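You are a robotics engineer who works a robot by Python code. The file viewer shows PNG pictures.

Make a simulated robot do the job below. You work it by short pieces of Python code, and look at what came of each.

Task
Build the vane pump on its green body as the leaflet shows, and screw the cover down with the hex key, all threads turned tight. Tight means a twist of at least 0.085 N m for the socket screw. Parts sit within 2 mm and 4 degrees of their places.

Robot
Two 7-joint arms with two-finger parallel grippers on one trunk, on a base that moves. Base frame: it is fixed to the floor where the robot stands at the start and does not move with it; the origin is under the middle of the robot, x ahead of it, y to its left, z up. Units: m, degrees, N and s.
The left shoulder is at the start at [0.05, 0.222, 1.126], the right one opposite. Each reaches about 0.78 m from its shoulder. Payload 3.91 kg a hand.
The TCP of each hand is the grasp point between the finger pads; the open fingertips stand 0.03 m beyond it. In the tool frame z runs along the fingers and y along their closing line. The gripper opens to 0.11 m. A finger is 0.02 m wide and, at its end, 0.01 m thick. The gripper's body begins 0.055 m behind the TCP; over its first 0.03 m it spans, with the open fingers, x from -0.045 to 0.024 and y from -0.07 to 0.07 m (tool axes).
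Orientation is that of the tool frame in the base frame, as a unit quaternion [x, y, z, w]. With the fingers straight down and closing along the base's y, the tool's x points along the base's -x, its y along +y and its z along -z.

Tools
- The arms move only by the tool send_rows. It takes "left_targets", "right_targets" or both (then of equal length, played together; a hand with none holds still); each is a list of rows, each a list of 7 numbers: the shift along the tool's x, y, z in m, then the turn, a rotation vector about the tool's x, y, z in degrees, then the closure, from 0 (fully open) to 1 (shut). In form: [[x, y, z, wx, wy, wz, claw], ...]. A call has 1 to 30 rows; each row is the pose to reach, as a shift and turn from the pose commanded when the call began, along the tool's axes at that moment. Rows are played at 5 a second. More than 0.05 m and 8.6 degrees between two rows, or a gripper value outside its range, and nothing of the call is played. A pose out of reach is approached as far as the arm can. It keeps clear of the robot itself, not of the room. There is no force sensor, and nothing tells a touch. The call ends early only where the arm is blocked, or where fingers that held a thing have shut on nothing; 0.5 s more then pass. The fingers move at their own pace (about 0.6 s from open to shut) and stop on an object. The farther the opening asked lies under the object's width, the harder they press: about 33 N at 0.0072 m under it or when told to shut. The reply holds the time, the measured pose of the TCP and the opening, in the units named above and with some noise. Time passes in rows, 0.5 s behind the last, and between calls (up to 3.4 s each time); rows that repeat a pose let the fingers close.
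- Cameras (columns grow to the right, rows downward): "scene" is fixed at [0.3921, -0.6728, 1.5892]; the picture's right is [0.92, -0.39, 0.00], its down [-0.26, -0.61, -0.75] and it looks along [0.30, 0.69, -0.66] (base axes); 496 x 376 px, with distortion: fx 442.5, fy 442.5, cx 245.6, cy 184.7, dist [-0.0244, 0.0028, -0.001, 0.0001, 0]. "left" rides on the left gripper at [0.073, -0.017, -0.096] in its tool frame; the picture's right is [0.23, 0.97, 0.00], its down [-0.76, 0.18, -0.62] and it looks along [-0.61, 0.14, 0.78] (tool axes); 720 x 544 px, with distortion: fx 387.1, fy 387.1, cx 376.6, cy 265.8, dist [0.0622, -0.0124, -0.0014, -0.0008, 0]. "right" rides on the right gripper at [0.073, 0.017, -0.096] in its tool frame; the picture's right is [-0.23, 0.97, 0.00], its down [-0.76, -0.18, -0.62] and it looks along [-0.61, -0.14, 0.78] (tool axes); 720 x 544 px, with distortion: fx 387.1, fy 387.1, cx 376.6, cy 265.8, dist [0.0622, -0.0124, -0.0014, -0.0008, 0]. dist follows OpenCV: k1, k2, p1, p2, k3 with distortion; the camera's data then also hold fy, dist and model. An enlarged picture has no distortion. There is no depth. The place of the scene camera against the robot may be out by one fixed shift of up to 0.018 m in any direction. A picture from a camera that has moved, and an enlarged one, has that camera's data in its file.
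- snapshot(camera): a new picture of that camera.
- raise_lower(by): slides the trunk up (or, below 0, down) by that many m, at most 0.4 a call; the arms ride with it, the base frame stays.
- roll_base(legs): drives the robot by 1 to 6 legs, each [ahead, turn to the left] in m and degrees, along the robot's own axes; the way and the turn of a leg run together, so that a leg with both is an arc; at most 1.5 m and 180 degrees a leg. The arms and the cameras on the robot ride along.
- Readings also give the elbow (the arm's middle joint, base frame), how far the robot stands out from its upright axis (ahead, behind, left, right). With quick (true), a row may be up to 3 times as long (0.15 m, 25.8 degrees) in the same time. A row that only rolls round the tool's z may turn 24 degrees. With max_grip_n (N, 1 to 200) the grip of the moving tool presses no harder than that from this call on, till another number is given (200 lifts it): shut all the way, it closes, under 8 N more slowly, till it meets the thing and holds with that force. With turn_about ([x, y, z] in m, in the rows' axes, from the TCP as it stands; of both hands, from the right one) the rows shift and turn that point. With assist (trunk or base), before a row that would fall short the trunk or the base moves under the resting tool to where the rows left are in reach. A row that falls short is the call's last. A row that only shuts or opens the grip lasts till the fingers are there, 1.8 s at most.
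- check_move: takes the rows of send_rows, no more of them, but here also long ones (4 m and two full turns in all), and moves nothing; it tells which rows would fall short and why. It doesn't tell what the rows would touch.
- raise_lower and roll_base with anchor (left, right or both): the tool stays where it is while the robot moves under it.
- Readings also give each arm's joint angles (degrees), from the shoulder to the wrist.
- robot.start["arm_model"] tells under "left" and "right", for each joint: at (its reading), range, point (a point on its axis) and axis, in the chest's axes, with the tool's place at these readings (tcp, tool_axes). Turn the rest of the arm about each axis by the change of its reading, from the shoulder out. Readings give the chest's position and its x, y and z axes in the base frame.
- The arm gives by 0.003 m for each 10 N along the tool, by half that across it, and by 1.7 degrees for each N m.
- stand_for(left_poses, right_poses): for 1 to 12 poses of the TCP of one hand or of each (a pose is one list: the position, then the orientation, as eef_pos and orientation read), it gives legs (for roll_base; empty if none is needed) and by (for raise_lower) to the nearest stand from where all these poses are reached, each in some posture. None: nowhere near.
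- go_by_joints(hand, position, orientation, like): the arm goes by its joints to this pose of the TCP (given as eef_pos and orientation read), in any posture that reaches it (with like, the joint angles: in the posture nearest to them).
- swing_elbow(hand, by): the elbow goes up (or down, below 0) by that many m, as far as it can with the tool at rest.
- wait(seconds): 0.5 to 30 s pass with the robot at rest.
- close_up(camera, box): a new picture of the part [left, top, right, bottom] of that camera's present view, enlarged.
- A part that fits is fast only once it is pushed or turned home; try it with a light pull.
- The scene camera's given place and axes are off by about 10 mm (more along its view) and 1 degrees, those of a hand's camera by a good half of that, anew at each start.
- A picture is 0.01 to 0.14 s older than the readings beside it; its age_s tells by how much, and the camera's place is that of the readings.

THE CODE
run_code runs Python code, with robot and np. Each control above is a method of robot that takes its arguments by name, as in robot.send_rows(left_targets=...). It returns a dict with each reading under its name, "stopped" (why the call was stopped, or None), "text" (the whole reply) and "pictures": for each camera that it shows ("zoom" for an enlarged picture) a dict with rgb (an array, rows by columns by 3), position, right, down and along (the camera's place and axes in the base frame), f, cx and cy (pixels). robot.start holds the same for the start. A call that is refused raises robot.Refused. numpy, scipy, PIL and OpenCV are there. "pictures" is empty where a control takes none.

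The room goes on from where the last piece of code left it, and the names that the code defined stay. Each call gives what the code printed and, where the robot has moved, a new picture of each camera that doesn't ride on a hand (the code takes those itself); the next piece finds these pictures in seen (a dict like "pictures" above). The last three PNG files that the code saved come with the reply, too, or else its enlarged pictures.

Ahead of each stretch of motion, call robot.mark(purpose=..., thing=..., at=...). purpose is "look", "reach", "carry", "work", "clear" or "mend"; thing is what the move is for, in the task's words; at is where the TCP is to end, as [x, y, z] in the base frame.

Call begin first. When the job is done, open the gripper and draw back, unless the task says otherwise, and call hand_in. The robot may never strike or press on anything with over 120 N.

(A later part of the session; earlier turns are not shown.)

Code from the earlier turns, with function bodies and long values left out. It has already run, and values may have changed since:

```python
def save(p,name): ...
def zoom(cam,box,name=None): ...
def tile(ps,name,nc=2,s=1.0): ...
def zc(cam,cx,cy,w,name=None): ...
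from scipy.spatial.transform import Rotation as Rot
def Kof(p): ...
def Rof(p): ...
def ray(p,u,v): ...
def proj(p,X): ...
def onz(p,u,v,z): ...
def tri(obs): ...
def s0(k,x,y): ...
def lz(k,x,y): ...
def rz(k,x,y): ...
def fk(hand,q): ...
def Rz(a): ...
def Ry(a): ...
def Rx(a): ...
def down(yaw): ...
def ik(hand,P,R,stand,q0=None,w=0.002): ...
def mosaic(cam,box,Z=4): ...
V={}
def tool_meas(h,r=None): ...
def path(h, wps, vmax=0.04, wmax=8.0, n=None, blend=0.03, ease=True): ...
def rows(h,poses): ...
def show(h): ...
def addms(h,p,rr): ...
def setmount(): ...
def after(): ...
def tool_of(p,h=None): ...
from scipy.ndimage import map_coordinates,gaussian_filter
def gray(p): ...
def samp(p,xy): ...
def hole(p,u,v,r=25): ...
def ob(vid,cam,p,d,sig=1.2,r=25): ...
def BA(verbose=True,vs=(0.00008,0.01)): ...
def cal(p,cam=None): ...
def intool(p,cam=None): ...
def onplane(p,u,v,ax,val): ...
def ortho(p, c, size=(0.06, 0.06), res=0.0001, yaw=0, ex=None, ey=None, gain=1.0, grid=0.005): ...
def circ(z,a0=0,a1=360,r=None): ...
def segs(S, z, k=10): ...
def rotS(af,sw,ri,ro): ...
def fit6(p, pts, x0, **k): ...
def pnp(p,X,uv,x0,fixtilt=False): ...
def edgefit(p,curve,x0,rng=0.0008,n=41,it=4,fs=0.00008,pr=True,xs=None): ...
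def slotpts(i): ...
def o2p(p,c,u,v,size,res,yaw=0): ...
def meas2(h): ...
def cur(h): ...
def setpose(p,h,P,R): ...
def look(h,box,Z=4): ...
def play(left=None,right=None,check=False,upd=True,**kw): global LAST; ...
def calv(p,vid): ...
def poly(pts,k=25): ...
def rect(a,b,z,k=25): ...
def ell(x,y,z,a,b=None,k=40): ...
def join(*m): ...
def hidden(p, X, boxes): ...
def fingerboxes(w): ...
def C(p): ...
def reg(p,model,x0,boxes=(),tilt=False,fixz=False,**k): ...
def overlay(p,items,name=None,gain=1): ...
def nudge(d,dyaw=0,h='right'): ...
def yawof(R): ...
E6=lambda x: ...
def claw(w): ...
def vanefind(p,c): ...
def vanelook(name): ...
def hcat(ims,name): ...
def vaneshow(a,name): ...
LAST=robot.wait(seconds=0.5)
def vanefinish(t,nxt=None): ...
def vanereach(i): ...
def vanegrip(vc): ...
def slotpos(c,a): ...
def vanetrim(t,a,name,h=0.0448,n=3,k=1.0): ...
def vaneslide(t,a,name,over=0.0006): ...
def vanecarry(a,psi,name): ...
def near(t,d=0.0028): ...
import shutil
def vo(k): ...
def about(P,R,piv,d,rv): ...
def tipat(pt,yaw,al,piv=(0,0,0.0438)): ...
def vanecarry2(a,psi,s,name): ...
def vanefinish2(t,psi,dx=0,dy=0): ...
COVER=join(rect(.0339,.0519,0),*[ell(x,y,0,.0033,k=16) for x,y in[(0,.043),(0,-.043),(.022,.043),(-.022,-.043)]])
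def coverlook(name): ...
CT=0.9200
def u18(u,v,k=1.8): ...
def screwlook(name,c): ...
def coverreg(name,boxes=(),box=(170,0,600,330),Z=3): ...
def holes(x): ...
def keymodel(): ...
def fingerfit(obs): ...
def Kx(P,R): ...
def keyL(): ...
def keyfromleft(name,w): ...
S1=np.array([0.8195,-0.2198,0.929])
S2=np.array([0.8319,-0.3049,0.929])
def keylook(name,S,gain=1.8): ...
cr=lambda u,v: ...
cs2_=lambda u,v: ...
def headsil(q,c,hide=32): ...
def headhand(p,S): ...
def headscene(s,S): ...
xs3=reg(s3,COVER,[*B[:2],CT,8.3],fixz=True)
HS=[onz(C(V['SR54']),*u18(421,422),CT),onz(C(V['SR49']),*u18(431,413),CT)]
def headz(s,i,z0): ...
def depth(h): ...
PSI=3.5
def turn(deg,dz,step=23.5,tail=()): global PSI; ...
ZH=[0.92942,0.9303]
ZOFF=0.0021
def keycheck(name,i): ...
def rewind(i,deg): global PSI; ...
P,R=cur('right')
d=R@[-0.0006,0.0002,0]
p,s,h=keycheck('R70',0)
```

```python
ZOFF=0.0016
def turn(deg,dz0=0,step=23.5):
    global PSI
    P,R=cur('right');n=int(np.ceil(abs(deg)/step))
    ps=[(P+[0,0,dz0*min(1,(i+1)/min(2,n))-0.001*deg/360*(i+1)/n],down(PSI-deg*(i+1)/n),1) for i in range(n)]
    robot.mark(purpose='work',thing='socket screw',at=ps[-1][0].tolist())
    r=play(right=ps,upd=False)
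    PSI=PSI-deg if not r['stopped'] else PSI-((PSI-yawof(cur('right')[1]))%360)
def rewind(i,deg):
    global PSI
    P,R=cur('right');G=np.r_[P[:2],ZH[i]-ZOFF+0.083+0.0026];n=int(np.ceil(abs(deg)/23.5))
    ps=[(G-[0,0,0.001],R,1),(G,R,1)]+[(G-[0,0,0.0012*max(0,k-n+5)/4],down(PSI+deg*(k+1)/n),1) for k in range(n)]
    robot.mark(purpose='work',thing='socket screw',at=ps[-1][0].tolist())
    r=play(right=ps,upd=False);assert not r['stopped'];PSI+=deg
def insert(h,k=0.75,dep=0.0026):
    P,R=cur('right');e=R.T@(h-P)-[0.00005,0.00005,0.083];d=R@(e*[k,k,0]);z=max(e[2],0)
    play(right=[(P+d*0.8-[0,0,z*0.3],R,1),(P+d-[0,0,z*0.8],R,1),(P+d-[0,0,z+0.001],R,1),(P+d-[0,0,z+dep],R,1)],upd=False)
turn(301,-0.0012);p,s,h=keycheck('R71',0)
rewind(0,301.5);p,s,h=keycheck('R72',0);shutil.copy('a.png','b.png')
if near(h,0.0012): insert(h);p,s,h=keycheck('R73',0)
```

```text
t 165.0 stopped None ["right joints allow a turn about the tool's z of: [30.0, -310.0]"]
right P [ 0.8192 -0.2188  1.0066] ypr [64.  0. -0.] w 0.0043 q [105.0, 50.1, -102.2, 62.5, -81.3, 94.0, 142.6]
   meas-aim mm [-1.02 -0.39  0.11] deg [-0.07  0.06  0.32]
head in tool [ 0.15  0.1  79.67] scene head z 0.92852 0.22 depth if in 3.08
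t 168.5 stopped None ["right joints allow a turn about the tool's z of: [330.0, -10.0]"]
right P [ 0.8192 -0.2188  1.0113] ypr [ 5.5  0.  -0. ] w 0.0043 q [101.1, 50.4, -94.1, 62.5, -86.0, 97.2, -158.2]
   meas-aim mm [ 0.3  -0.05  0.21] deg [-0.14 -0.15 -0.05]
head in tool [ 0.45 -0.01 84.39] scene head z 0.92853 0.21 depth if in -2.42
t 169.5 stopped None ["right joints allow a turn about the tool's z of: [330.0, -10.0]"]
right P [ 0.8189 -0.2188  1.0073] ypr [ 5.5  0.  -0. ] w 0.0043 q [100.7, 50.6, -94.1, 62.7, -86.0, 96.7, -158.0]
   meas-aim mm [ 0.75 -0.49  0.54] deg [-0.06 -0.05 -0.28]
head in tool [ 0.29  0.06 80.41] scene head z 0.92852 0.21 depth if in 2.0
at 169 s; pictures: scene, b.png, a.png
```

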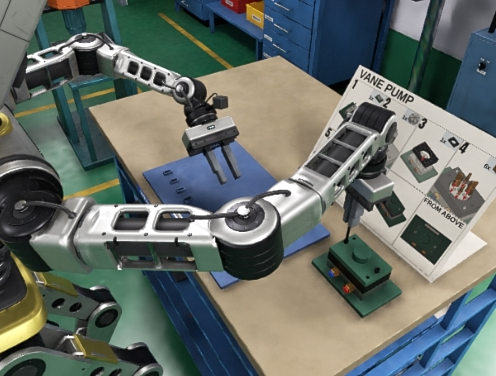

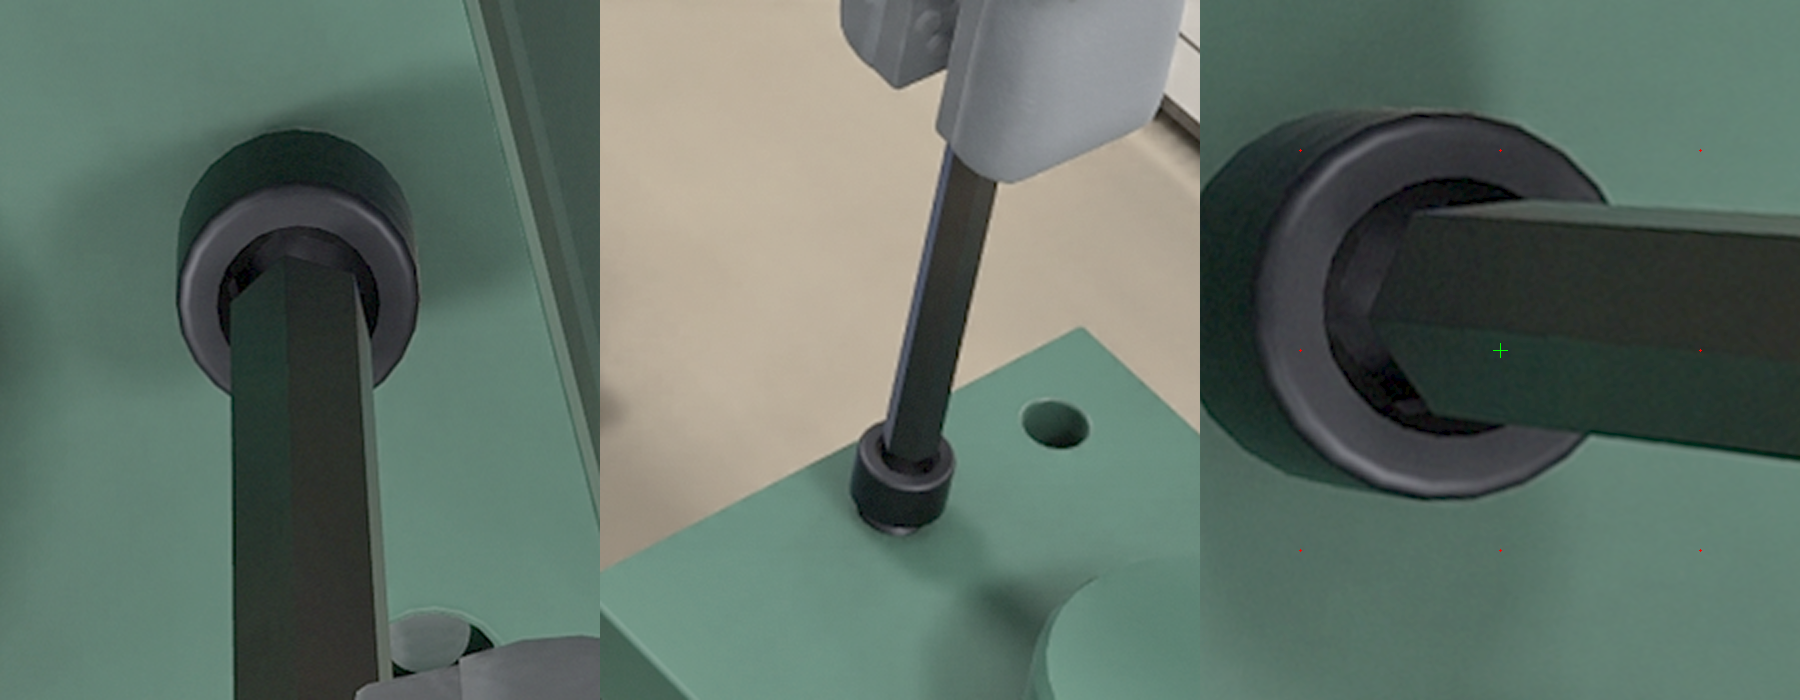

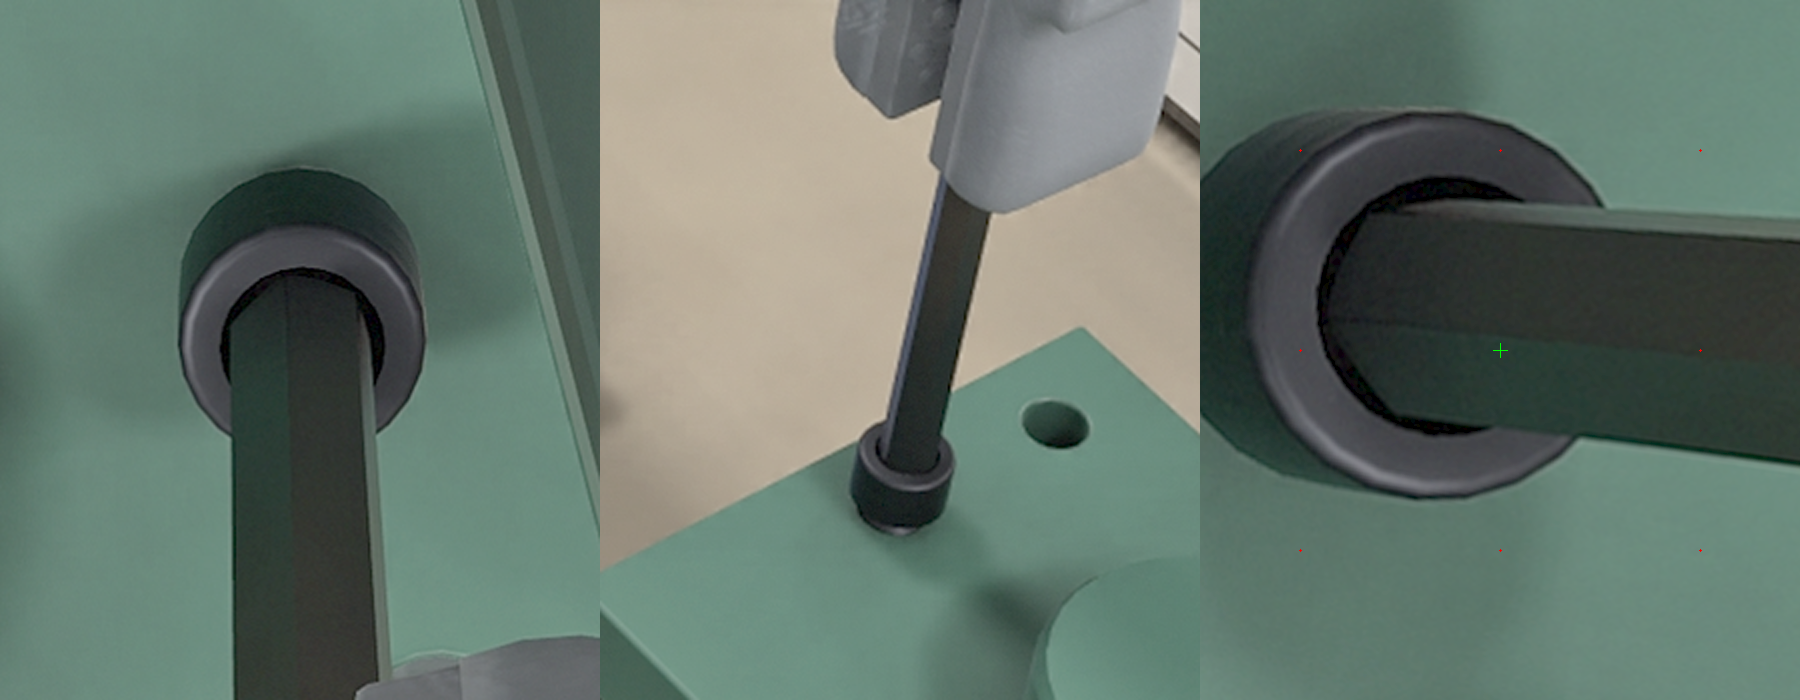

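```python
def cycle(i,tag,dz0=-0.0012):
    global p,s,h
    assert depth(h)>0.0014
    turn(301.5,dz0);p,s,h=keycheck(tag+'a',i)
    assert LAST['right_gripper_width']<0.0046
    rewind(i,301.5);p,s,h=keycheck(tag+'b',i)
    assert near(h,0.0013)
    insert(h);p,s,h=keycheck(tag+'c',i)
cycle(0,'R74')
```

```text
t 172.7 stopped None ["right joints allow a turn about the tool's z of: [30.0, -310.0]"]
right P [ 0.8189 -0.2188  1.0053] ypr [64.  0. -0.] w 0.0043 q [104.7, 50.3, -101.9, 62.8, -81.6, 93.8, 142.9]
   meas-aim mm [-0.25  0.    1.19] deg [-0.08 -0.11  0.07]
head in tool [ 0.24  0.02 79.28] scene head z 0.92761 0.23 depth if in 3.27
t 176.1 stopped None ["right joints allow a turn about the tool's z of: [330.0, -10.0]"]
right P [ 0.8189 -0.2188  1.0104] ypr [ 5.5  0.  -0. ] w 0.0043 q [101.2, 50.6, -94.7, 62.5, -85.5, 96.8, -158.3]
   meas-aim mm [ 0.37 -0.53  0.46] deg [ 0.07 -0.07 -0.15]
head in tool [-0.28 -0.06 84.35] scene head z 0.92766 0.22 depth if in -0.51
t 177.1 stopped None ["right joints allow a turn about the tool's z of: [330.0, -10.0]"]
right P [ 0.8192 -0.2189  1.0065] ypr [ 5.5  0.  -0. ] w 0.0043 q [100.8, 50.7, -94.7, 62.7, -85.6, 96.4, -158.6]
   meas-aim mm [ 0.7  -0.98 -0.31] deg [-0.08 -0.03  0.32]
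head in tool [ 0.22 -0.04 80.39] scene head z 0.92767 0.23 depth if in 2.18
at 177 s; pictures: scene, a.png
```

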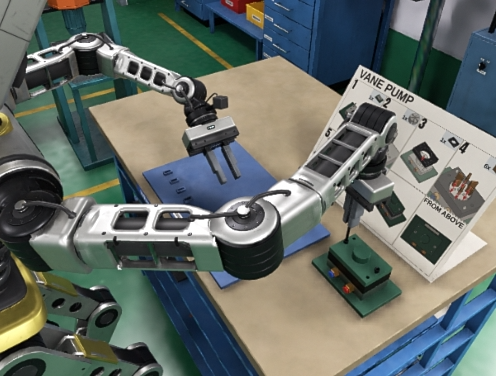

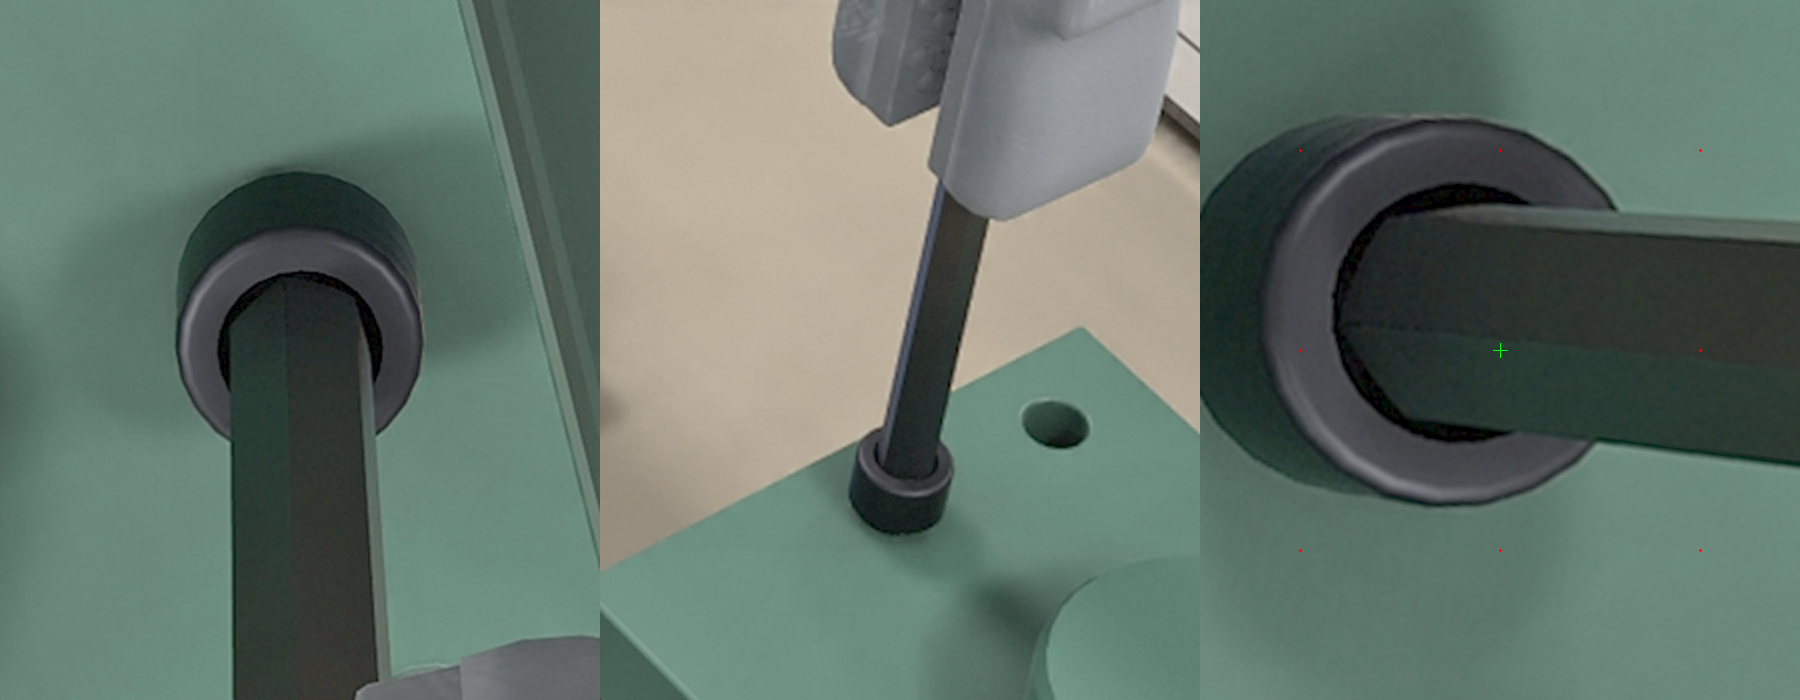

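```python
cycle(0,'R75')
def twist(name):
    V[name]=look('right',[335,250,455,341],6);q=intool(V[name])
    return ortho(q,[-0.016,0,-0.0115],(.012,.04),5e-5,ex=[0,1,0],ey=[1,0,0],gain=2.2,grid=0.002)
TW0=twist('T0');hcat([TW0,overlay(V['T0'],[],None,2)],'b.png')
```

```text
t 180.2 stopped None ["right joints allow a turn about the tool's z of: [30.0, -310.0]"]
right P [ 0.8192 -0.2189  1.0044] ypr [64.  0. -0.] w 0.0043 q [104.1, 50.3, -101.0, 62.7, -82.0, 94.1, 142.7]
   meas-aim mm [0.78 0.25 0.66] deg [ 0.05 -0.01  0.22]
head in tool [ 0.22  0.06 79.33] scene head z 0.92669 0.27 depth if in 3.24
t 183.7 stopped None ["right joints allow a turn about the tool's z of: [330.0, -10.0]"]
right P [ 0.8192 -0.2189  1.0095] ypr [ 5.5  0.  -0. ] w 0.0043 q [100.9, 50.6, -94.2, 62.5, -85.8, 96.9, -158.4]
   meas-aim mm [ 1.14 -0.48 -0.73] deg [ 0.04 -0.09 -0.03]
head in tool [ 0.16 -0.13 84.28] scene head z 0.92681 0.09 depth if in -1.57
t 184.8 stopped None ["right joints allow a turn about the tool's z of: [330.0, -10.0]"]
right P [ 0.8191 -0.219   1.0056] ypr [ 5.5  0.  -0. ] w 0.0043 q [100.5, 50.8, -94.2, 62.7, -85.8, 96.5, -158.2]
   meas-aim mm [ 0.35 -0.5   0.54] deg [ 0.08  0.   -0.15]
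head in tool [ 0.09 -0.   80.41] scene head z 0.9268 0.09 depth if in 2.49
at 185 s; pictures: scene, a.png, b.png
```

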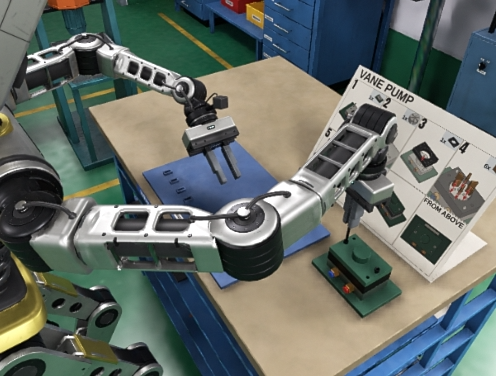

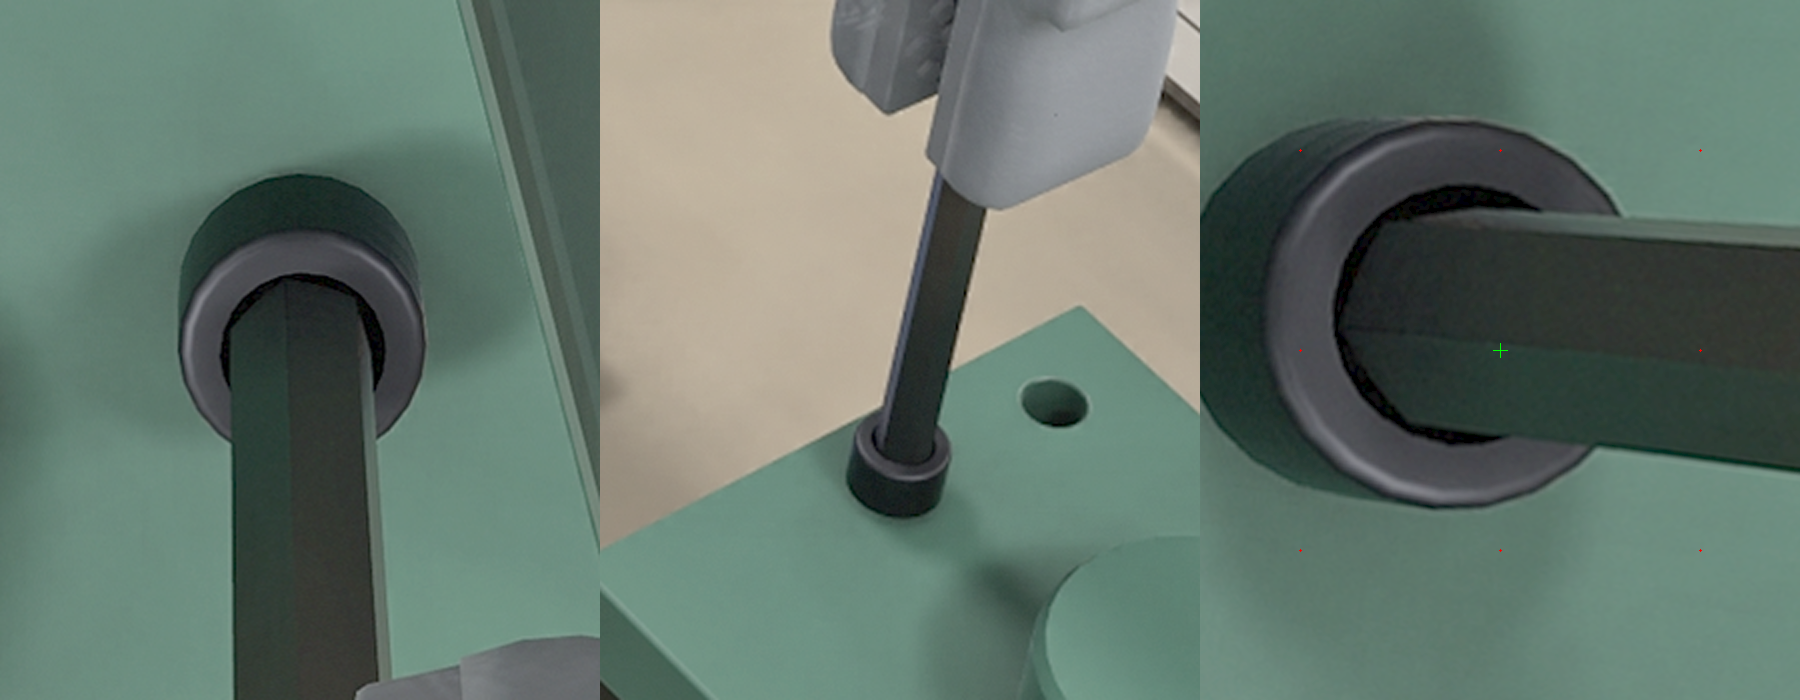

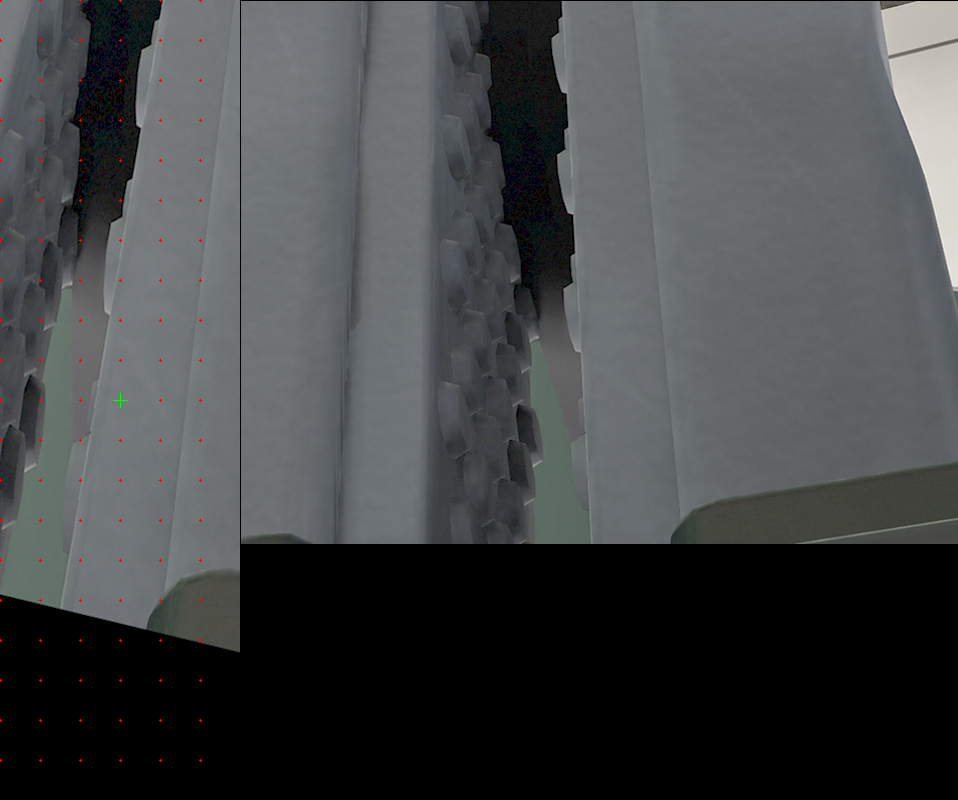

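```python
def twistval(im):
    a=im[335:375].astype(float).mean(0);g=gaussian_filter(a[:,1]-a[:,0],1);j=g.argmax();th=(g.max()+g[j:j+45].min())/2
    k=j+np.argmax(g[j:]<th);return (k-1+(g[k-1]-th)/(g[k-1]-g[k]))*0.05/13.8*57.3
T00=twistval(TW0);print(T00)
def bodyyaw():
    s3=C(look('scene',[318,232,400,294],6));return reg(s3,COVER,[*xs3[:2],CT,xs3[3]],fixz=True,pr=False,rng=0.0012)
def tight(i,tag):
    global p,s,h,TW
    p,s,h=keycheck(tag,i);TW=twist('T');tw=twistval(TW)-T00;print('>> psi',PSI,'twist',round(tw,2),'w',LAST['right_gripper_width'],'cover',bodyyaw());return tw
turn(200,-0.0011);tw=tight(0,'R76')
for k in range(6):
    if abs(tw)>0.35 or LAST['right_gripper_width']>0.0044 or LAST['stopped']: break
    turn(20);tw=tight(0,'R77')
hcat([TW0,TW],'b.png')
```

```text
15.150557707752773
t 187.0 stopped None ["right joints allow a turn about the tool's z of: [130.0, -210.0]"]
right P [ 0.8191 -0.219   1.004 ] ypr [165.5   0.   -0. ] w 0.0043 q [102.5, 50.4, -98.2, 62.6, -83.7, 95.2, 41.7]
   meas-aim mm [ 0.48 -1.25  0.61] deg [-0.16  0.15 -0.12]
head in tool [ 0.3   0.04 79.27] scene head z 0.92628 0.12 depth if in 3.11
>> psi -194.5 twist 0.21 w 0.0043 cover [ 0.8259 -0.2622  0.92    8.2957]
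t 187.7 stopped None ["right joints allow a turn about the tool's z of: [110.0, -230.0]"]
right P [ 0.8191 -0.219   1.0039] ypr [145.5   0.   -0. ] w 0.0043 q [102.4, 50.5, -98.0, 62.7, -83.8, 95.1, 61.7]
   meas-aim mm [-0.73 -1.33  1.01] deg [-0.03  0.13 -0.11]
head in tool [ 0.28 -0.01 79.25] scene head z 0.92625 0.12 depth if in 3.18
>> psi -214.5 twist 0.09 w 0.0043 cover [ 0.8259 -0.2622  0.92    8.2915]
t 188.3 stopped None ["right joints allow a turn about the tool's z of: [90.0, -250.0]"]
right P [ 0.8191 -0.219   1.0038] ypr [125.5   0.   -0. ] w 0.0043 q [102.4, 50.6, -98.0, 62.9, -83.9, 95.0, 81.7]
   meas-aim mm [-0.38 -0.64  1.36] deg [-0.06 -0.06  0.04]
head in tool [ 0.23 -0.   79.21] scene head z 0.92624 0.12 depth if in 3.35
>> psi -234.5 twist 0.19 w 0.0043 cover [ 0.8259 -0.2622  0.92    8.2896]
t 188.8 stopped None ["right joints allow a turn about the tool's z of: [70.0, -270.0]"]
right P [ 0.8191 -0.219   1.0038] ypr [105.5   0.   -0. ] w 0.0044 q [103.4, 50.6, -100.0, 63.2, -82.8, 94.1, 101.6]
   meas-aim mm [ 0.27 -0.4   0.74] deg [-0.04 -0.2   0.16]
head in tool [ 0.21  0.14 79.16] scene head z 0.92623 0.11 depth if in 3.44
>> psi -254.5 twist 1.06 w 0.0044 cover [ 0.8259 -0.2622  0.92    8.2947]
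at 189 s; pictures: scene, a.png, b.png
```

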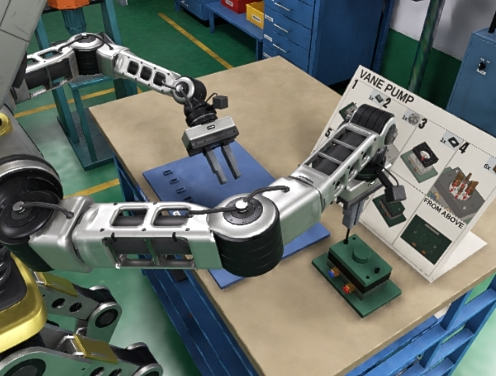

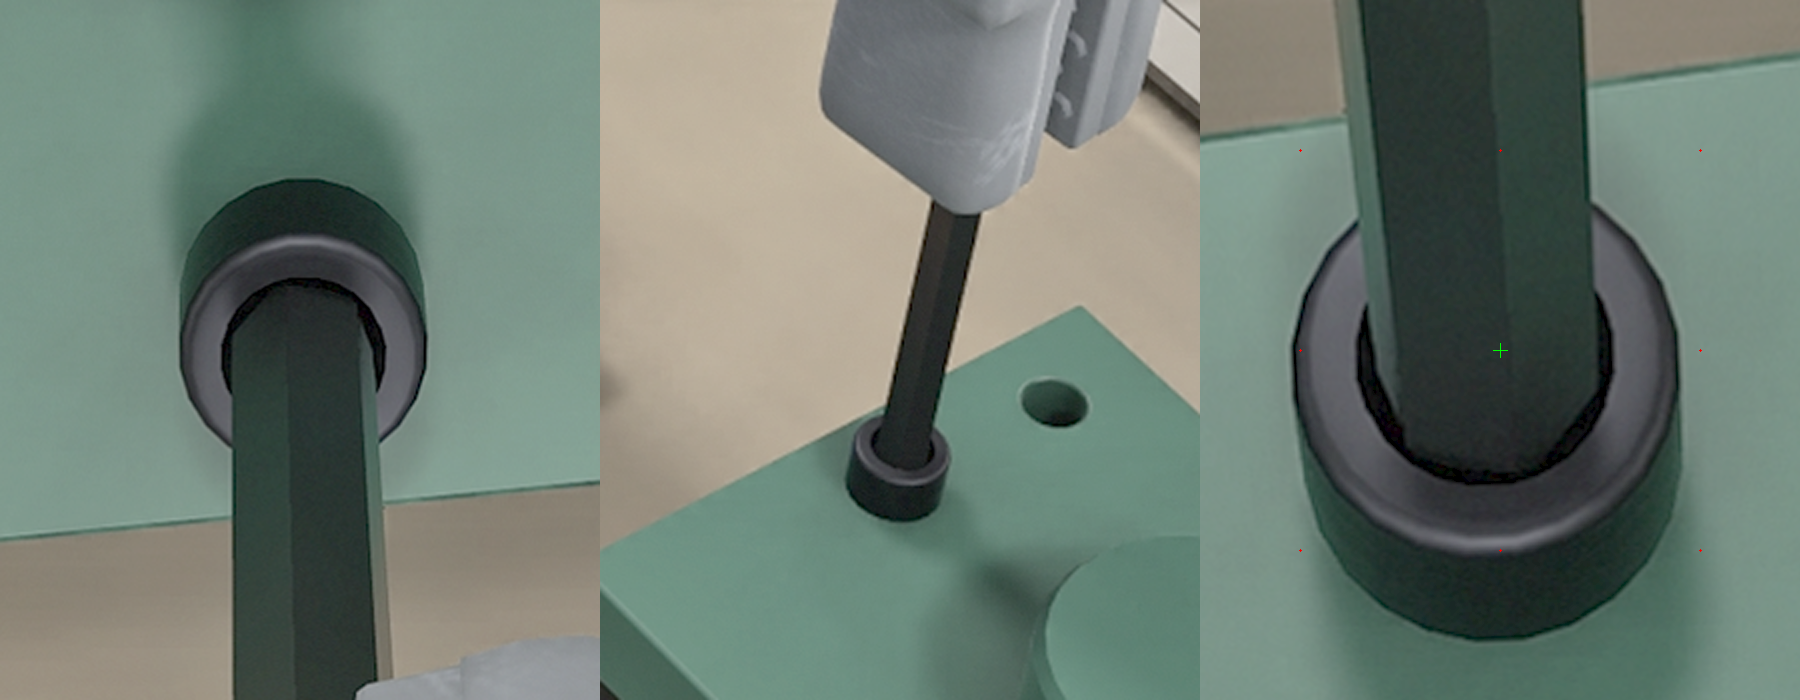

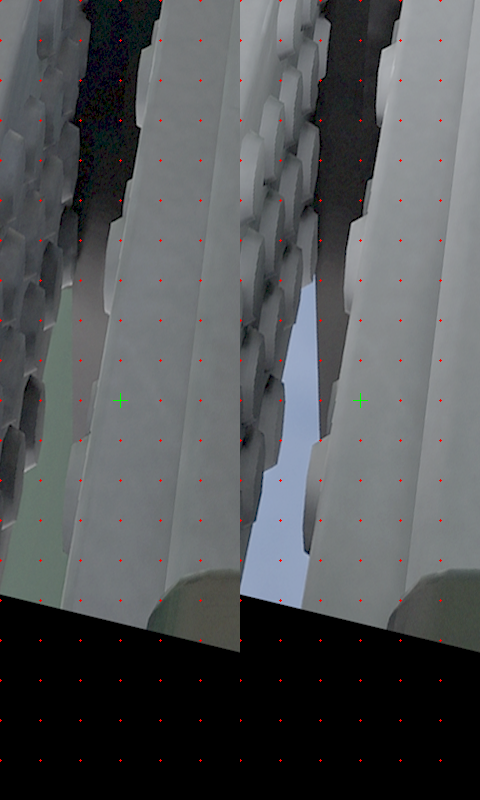

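```python
def twistval(im):
    a=gaussian_filter(im[335:375].astype(float).mean(0),(0.8,0));g=np.linalg.norm(np.gradient(a,axis=0),axis=1);g[:68]=0;g[96:]=0;j=g.argmax();w=g[j-2:j+3]
    return (j+(w*np.arange(-2,3)).sum()/w.sum())*0.05/13.8*57.3
T00=twistval(TW0);print(twistval(TW)-T00);TW1=TW
turn(7);tw=tight(0,'R78');hcat([TW0,TW1,TW],'b.png')
```

```text
-0.5022343970893548
t 189.4 stopped None ["right joints allow a turn about the tool's z of: [60.0, -280.0]"]
right P [ 0.8191 -0.219   1.0038] ypr [98.5  0.  -0. ] w 0.0044 q [103.4, 50.6, -99.9, 62.9, -82.6, 94.2, 108.3]
   meas-aim mm [ 0.26 -0.68  1.64] deg [ 0.2  -0.11  0.19]
head in tool [ 0.29  0.26 79.12] scene head z 0.92625 0.12 depth if in 3.3
>> psi -261.5 twist 0.12 w 0.0044 cover [ 0.8259 -0.2622  0.92    8.2966]
at 189 s; pictures: scene, a.png, b.png
```

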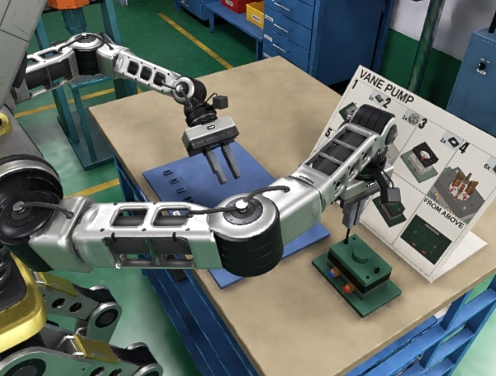

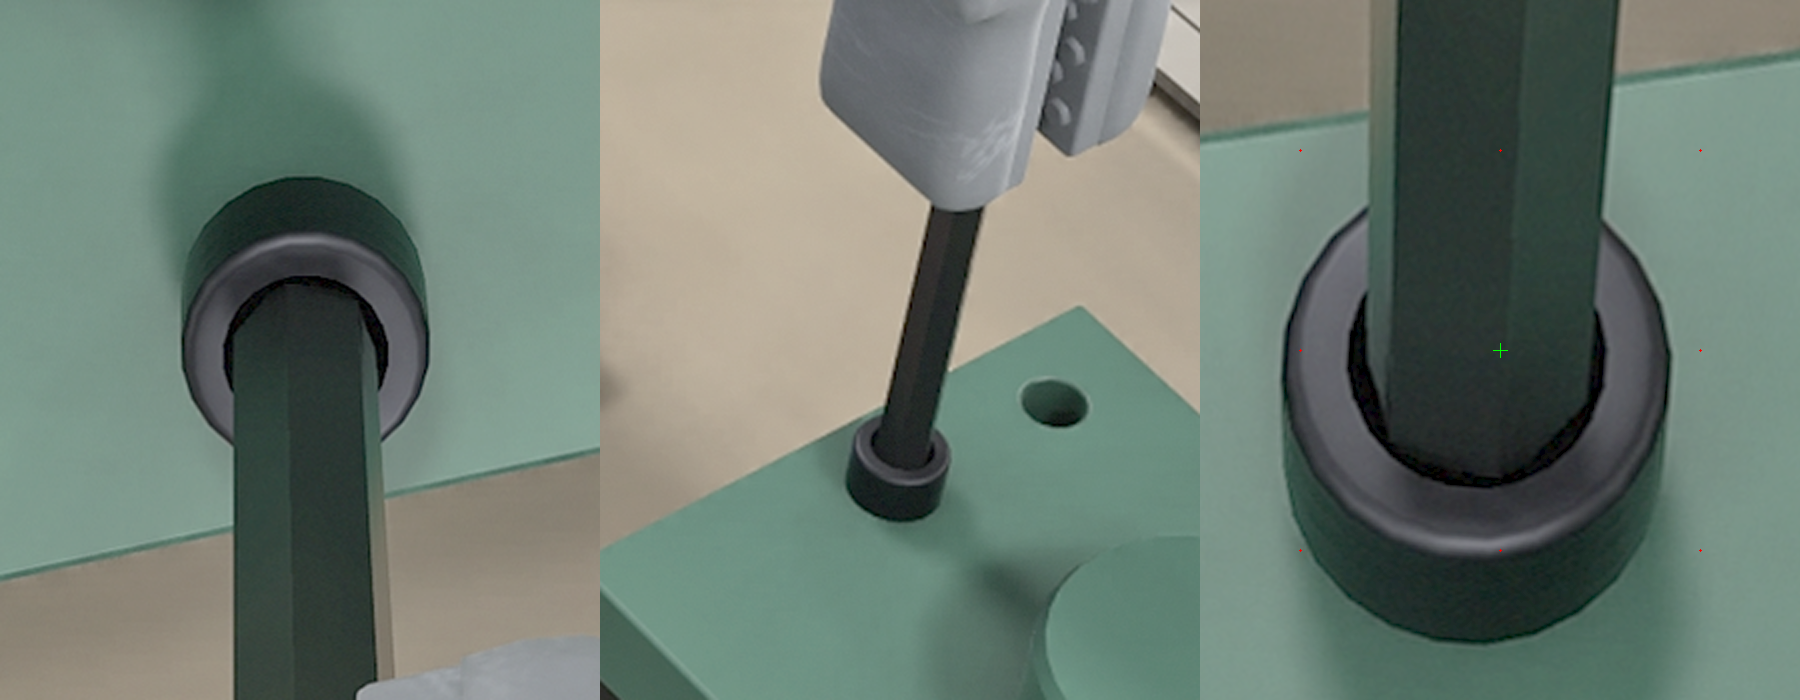

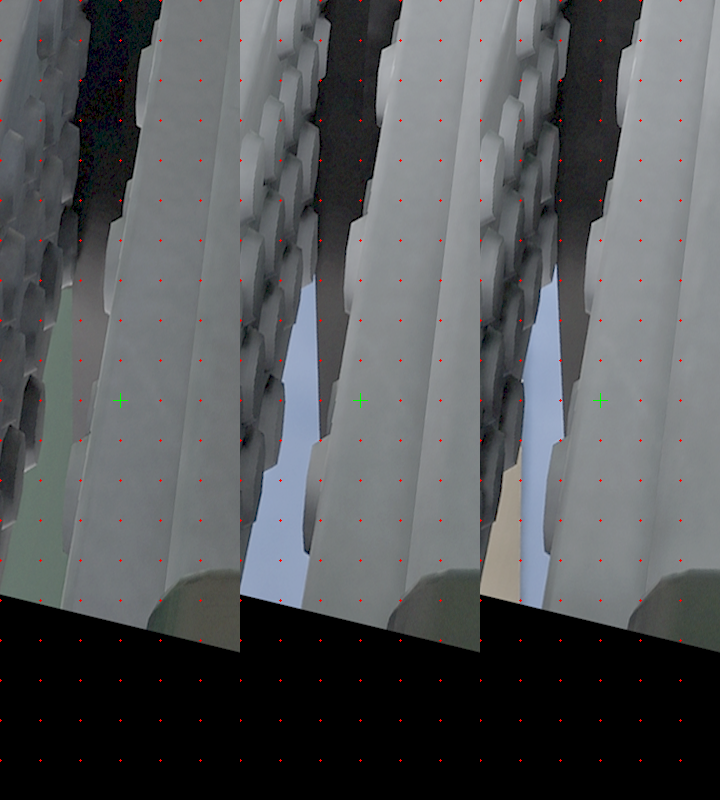

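```python
T00=15.15;TW2=TW;print(twistval(TW1)-T00,twistval(TW2)-T00)
turn(8);tw=tight(0,'R79');hcat([TW0,TW1,TW2,TW],'b.png')
```

```text
0.8107206680327259 1.4290025282907326
t 189.9 stopped None ["right joints allow a turn about the tool's z of: [50.0, -280.0]"]
right P [ 0.8191 -0.219   1.0037] ypr [90.5  0.  -0. ] w 0.0044 q [103.4, 50.8, -99.9, 63.4, -82.8, 93.9, 115.9]
   meas-aim mm [-0.31 -0.49  1.01] deg [ 0.12 -0.39  0.78]
head in tool [ 0.35  0.42 79.12] scene head z 0.92623 0.12 depth if in 3.13
>> psi -269.5 twist 2.11 w 0.0044 cover [ 0.8259 -0.2622  0.92    8.2952]
at 190 s; pictures: scene, a.png, b.png
```

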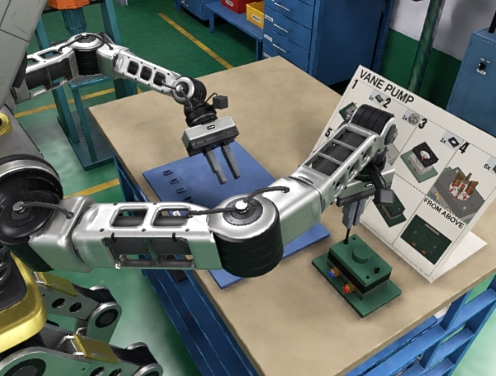

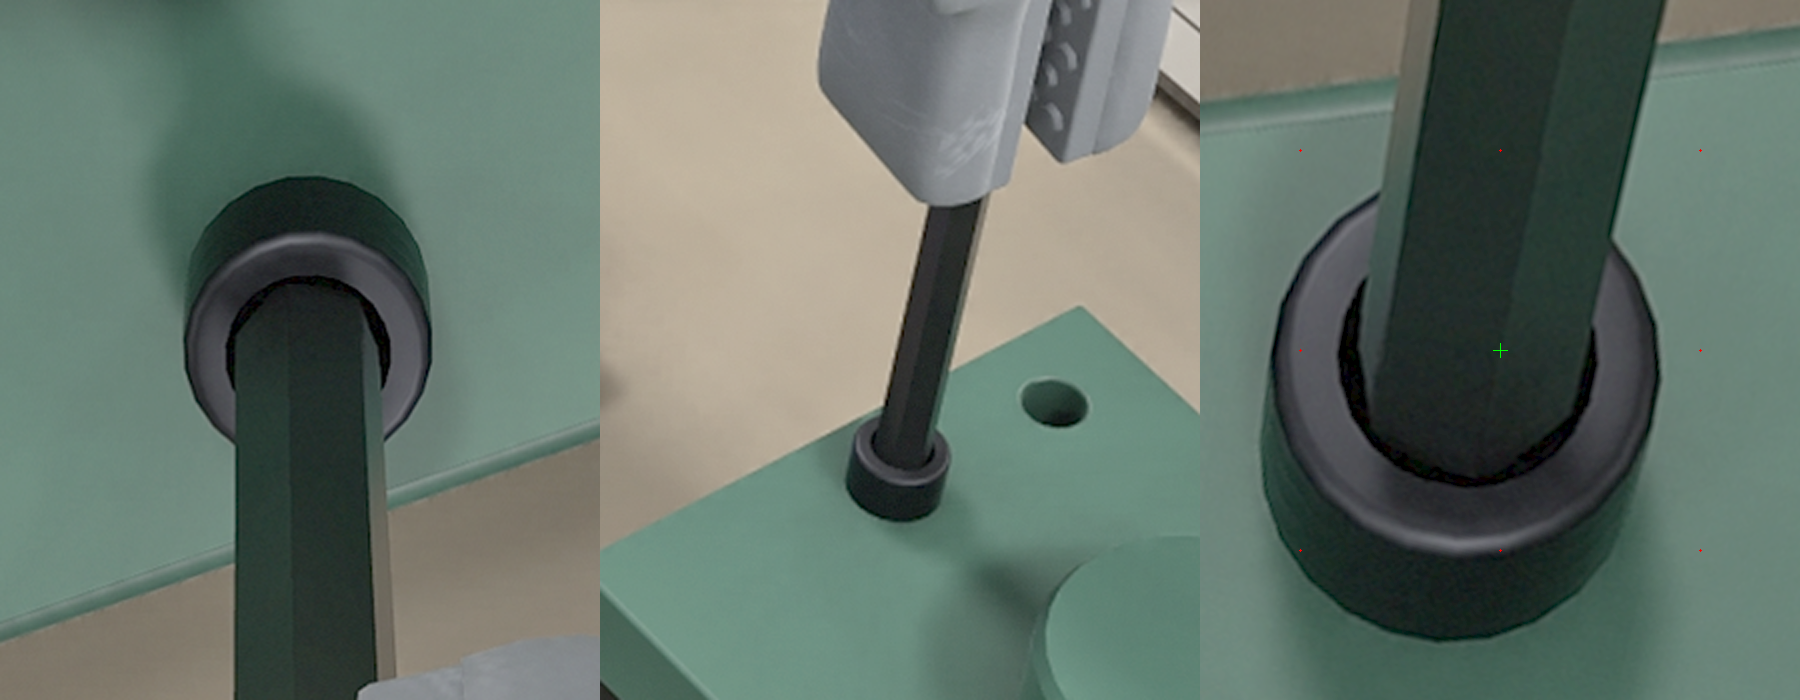

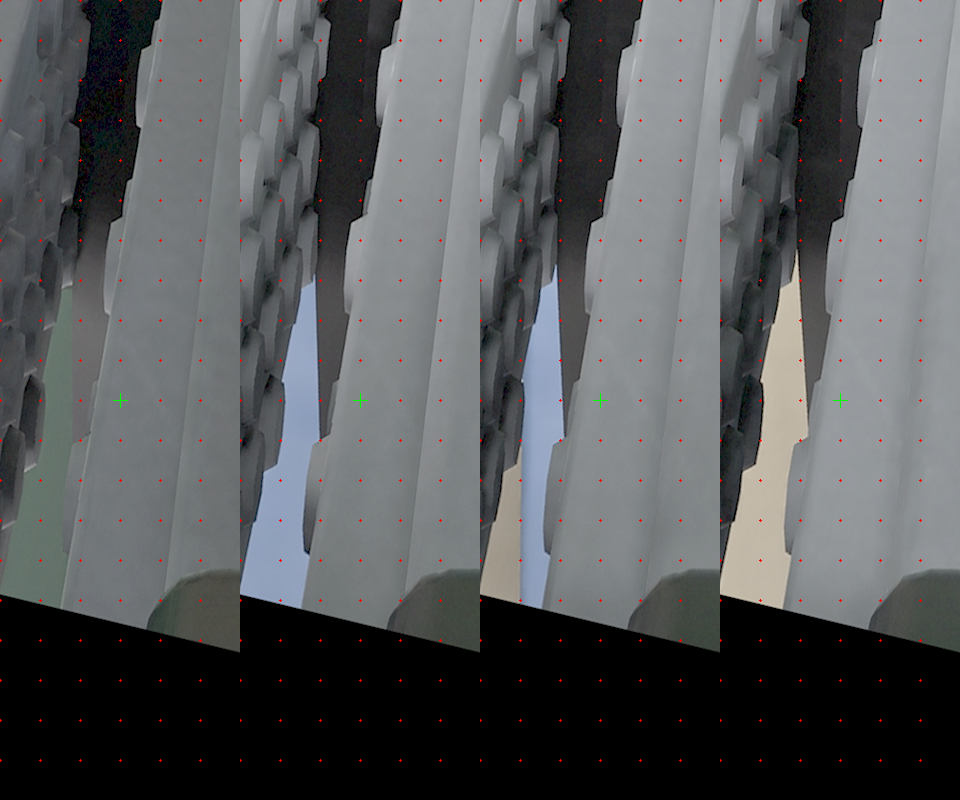

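```python
KB=[([-.004,-.004,0],[.004,.004,.085])]
pc,x=coverreg('tmp',KB)
turn(5);tw=tight(0,'R80');pc,x=coverreg('tmp',KB);hcat([TW0,TW1,TW2,TW],'b.png')
```

```text
fit [ 0.82393 -0.26249  0.92068  7.39693] med res mm 0.021
t 190.4 stopped None ["right joints allow a turn about the tool's z of: [50.0, -290.0]"]
right P [ 0.8191 -0.219   1.0037] ypr [85.5  0.  -0. ] w 0.0047 q [103.4, 50.6, -100.0, 63.2, -82.9, 94.0, 121.1]
   meas-aim mm [ 0.13 -0.14  1.04] deg [-0.16 -0.31  0.71]
head in tool [ 0.35  0.46 79.1 ] scene head z 0.92623 0.14 depth if in 3.16
>> psi -274.5 twist 2.56 w 0.0047 cover [ 0.8259 -0.2622  0.92    8.306 ]
fit [ 0.8237  -0.26127  0.91968  7.50593] med res mm 0.023
at 190 s; pictures: scene, a.png, b.png
```

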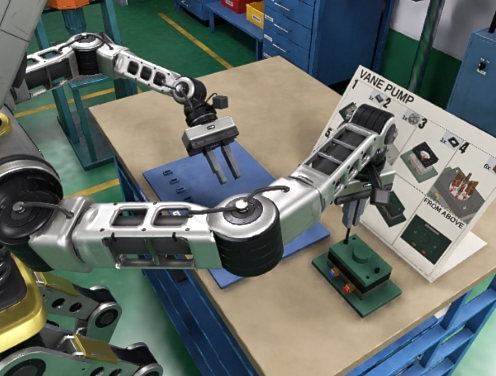

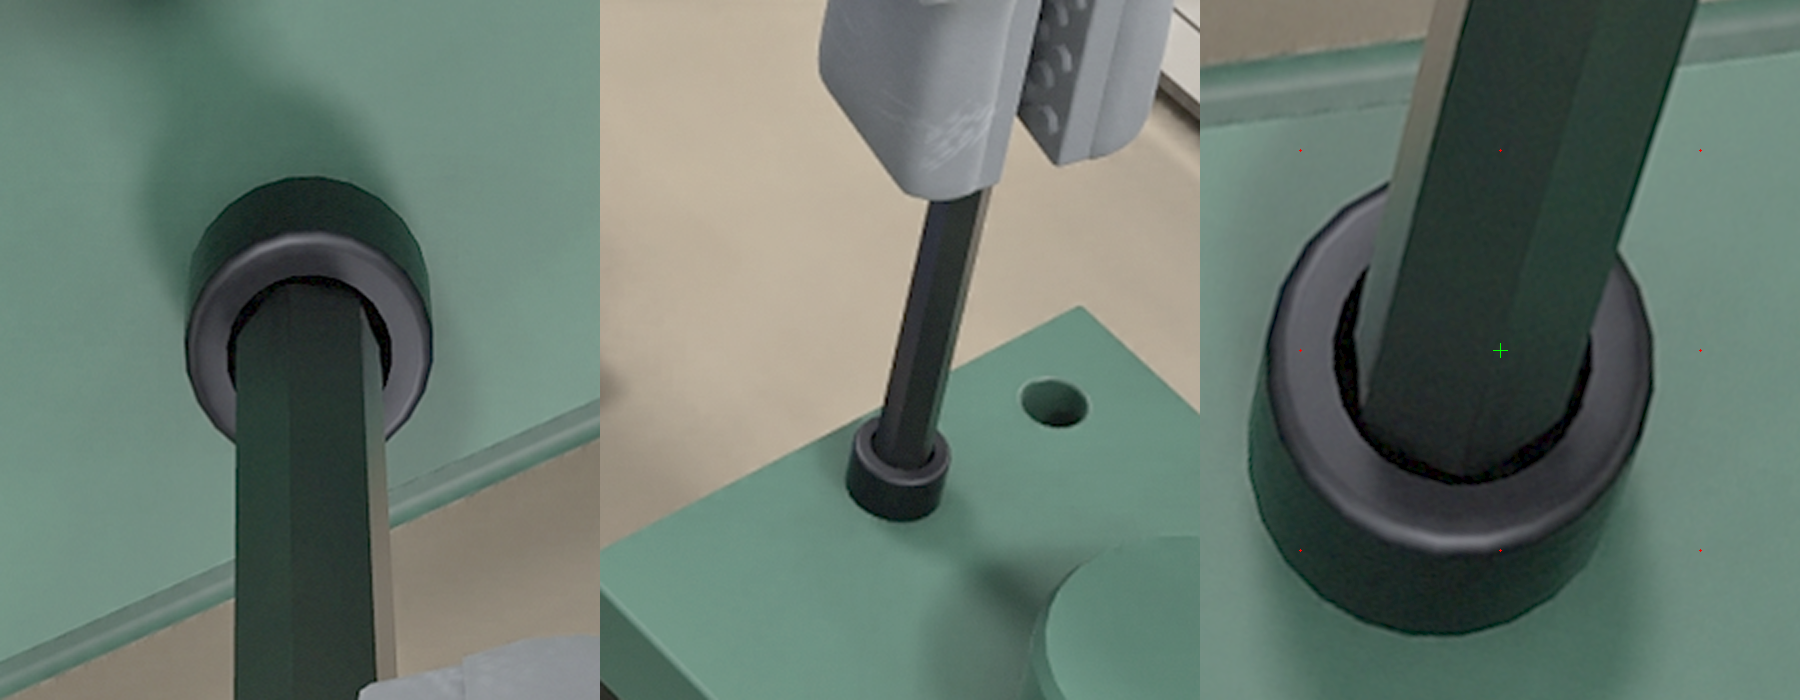

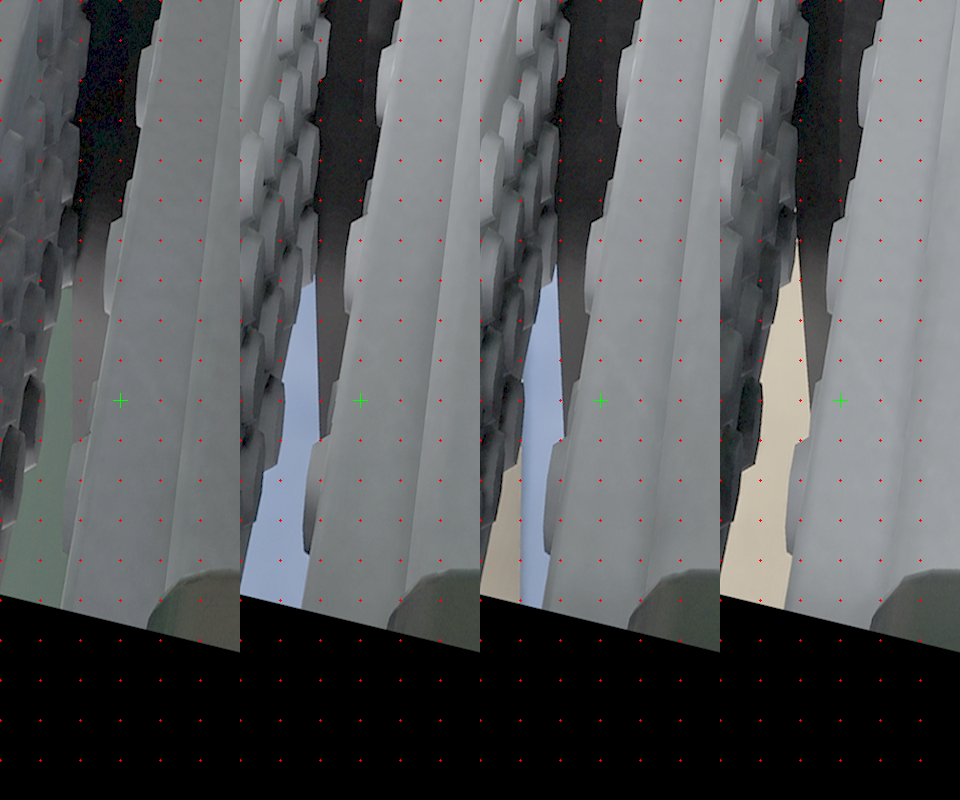

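```python
P,R=cur('right');ZH[1]=0.9303
G=np.r_[P[:2]+(HS[1]-HS[0])[:2],ZH[1]-ZOFF+0.083+0.002];ZU=1.029;P1=3.0
ps=[(P,down(PSI+4),1),(P+[0,0,0.006],down(PSI+4),1),(P+[0,0,0.016],down(PSI+8),1)]
n=12
for k in range(n):
    f=(k+1)/n;u=np.clip((f-0.05)/0.85,0,1);u=u*u*(3-2*u);z=np.interp(f,[0,0.15,0.72,1],[P[2]+0.016,ZU,ZU,G[2]+0.003])
    ps.append((np.r_[P[:2]+(G-P)[:2]*u,z],down(PSI+8+(P1-PSI-8)*f),1))
ps.append((G,down(P1),1))
play(right=ps,check=True)
```

```text
right hand would fall short: row 11, 12, 13, 14, 15, 16 (row 11: joint 3, 7 at its end (1 is at the shoulder); short by 0.003 m and 103.0 degrees; another posture of the arm reaches the last pose; with assist the robot looks for a place from which the rows are in reach)
at 190 s; pictures: scene
```

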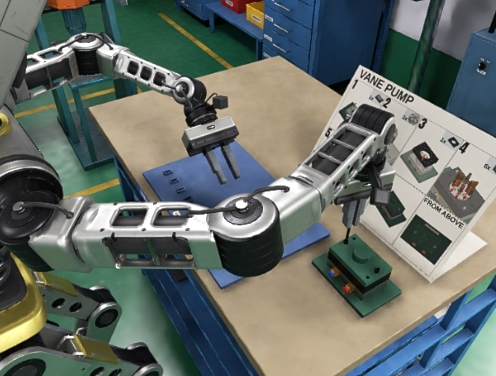

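```python
def rows(h,poses):
    P0_,R0_=cur(h);out=[];prev=np.zeros(3)
    for P,R,c in poses:
        w=Rot.from_matrix(R0_.T@R).as_rotvec(degrees=True);a=np.linalg.norm(w)
        if a>1e-6:
            w2=w*(a-360)/a
            if np.linalg.norm(w2-prev)<np.linalg.norm(w-prev): w=w2
        prev=w;out.append([float(x) for x in np.r_[R0_.T@(np.array(P)-P0_),w,c]])
    return out
play(right=ps,check=True);print(np.array(rows('right',ps)))
```

```text
every row is in reach
[[   0.        0.        0.        0.        0.       -4.        1.    ]
 [   0.        0.       -0.006     0.        0.       -4.        1.    ]
 [   0.        0.       -0.016     0.        0.       -8.        1.    ]
 [   0.0004   -0.0001   -0.0211    0.        0.      -30.4583    1.    ]
 [   0.0043   -0.001    -0.0253    0.        0.      -52.9167    1.    ]
 [   0.0118   -0.0026   -0.0253    0.        0.      -75.375     1.    ]
 [   0.0218   -0.0049   -0.0253   -0.       -0.      -97.8333    1.    ]
 [   0.0335   -0.0075   -0.0253   -0.       -0.     -120.2917    1.    ]
 [   0.0458   -0.0103   -0.0253   -0.       -0.     -142.75      1.    ]
 [   0.0579   -0.013    -0.0253   -0.       -0.     -165.2083    1.    ]
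 [   0.0687   -0.0154   -0.0253   -0.       -0.     -187.6667    1.    ]
 [   0.0773   -0.0173   -0.0239   -0.       -0.     -210.125     1.    ]
 [   0.0827   -0.0185   -0.0203   -0.       -0.     -232.5833    1.    ]
 [   0.0842   -0.0189   -0.0166   -0.       -0.     -255.0417    1.    ]
 [   0.0842   -0.0189   -0.013    -0.       -0.     -277.5       1.    ]
 [   0.0842   -0.0189   -0.01     -0.       -0.     -277.5       1.    ]]
at 190 s; pictures: scene
```

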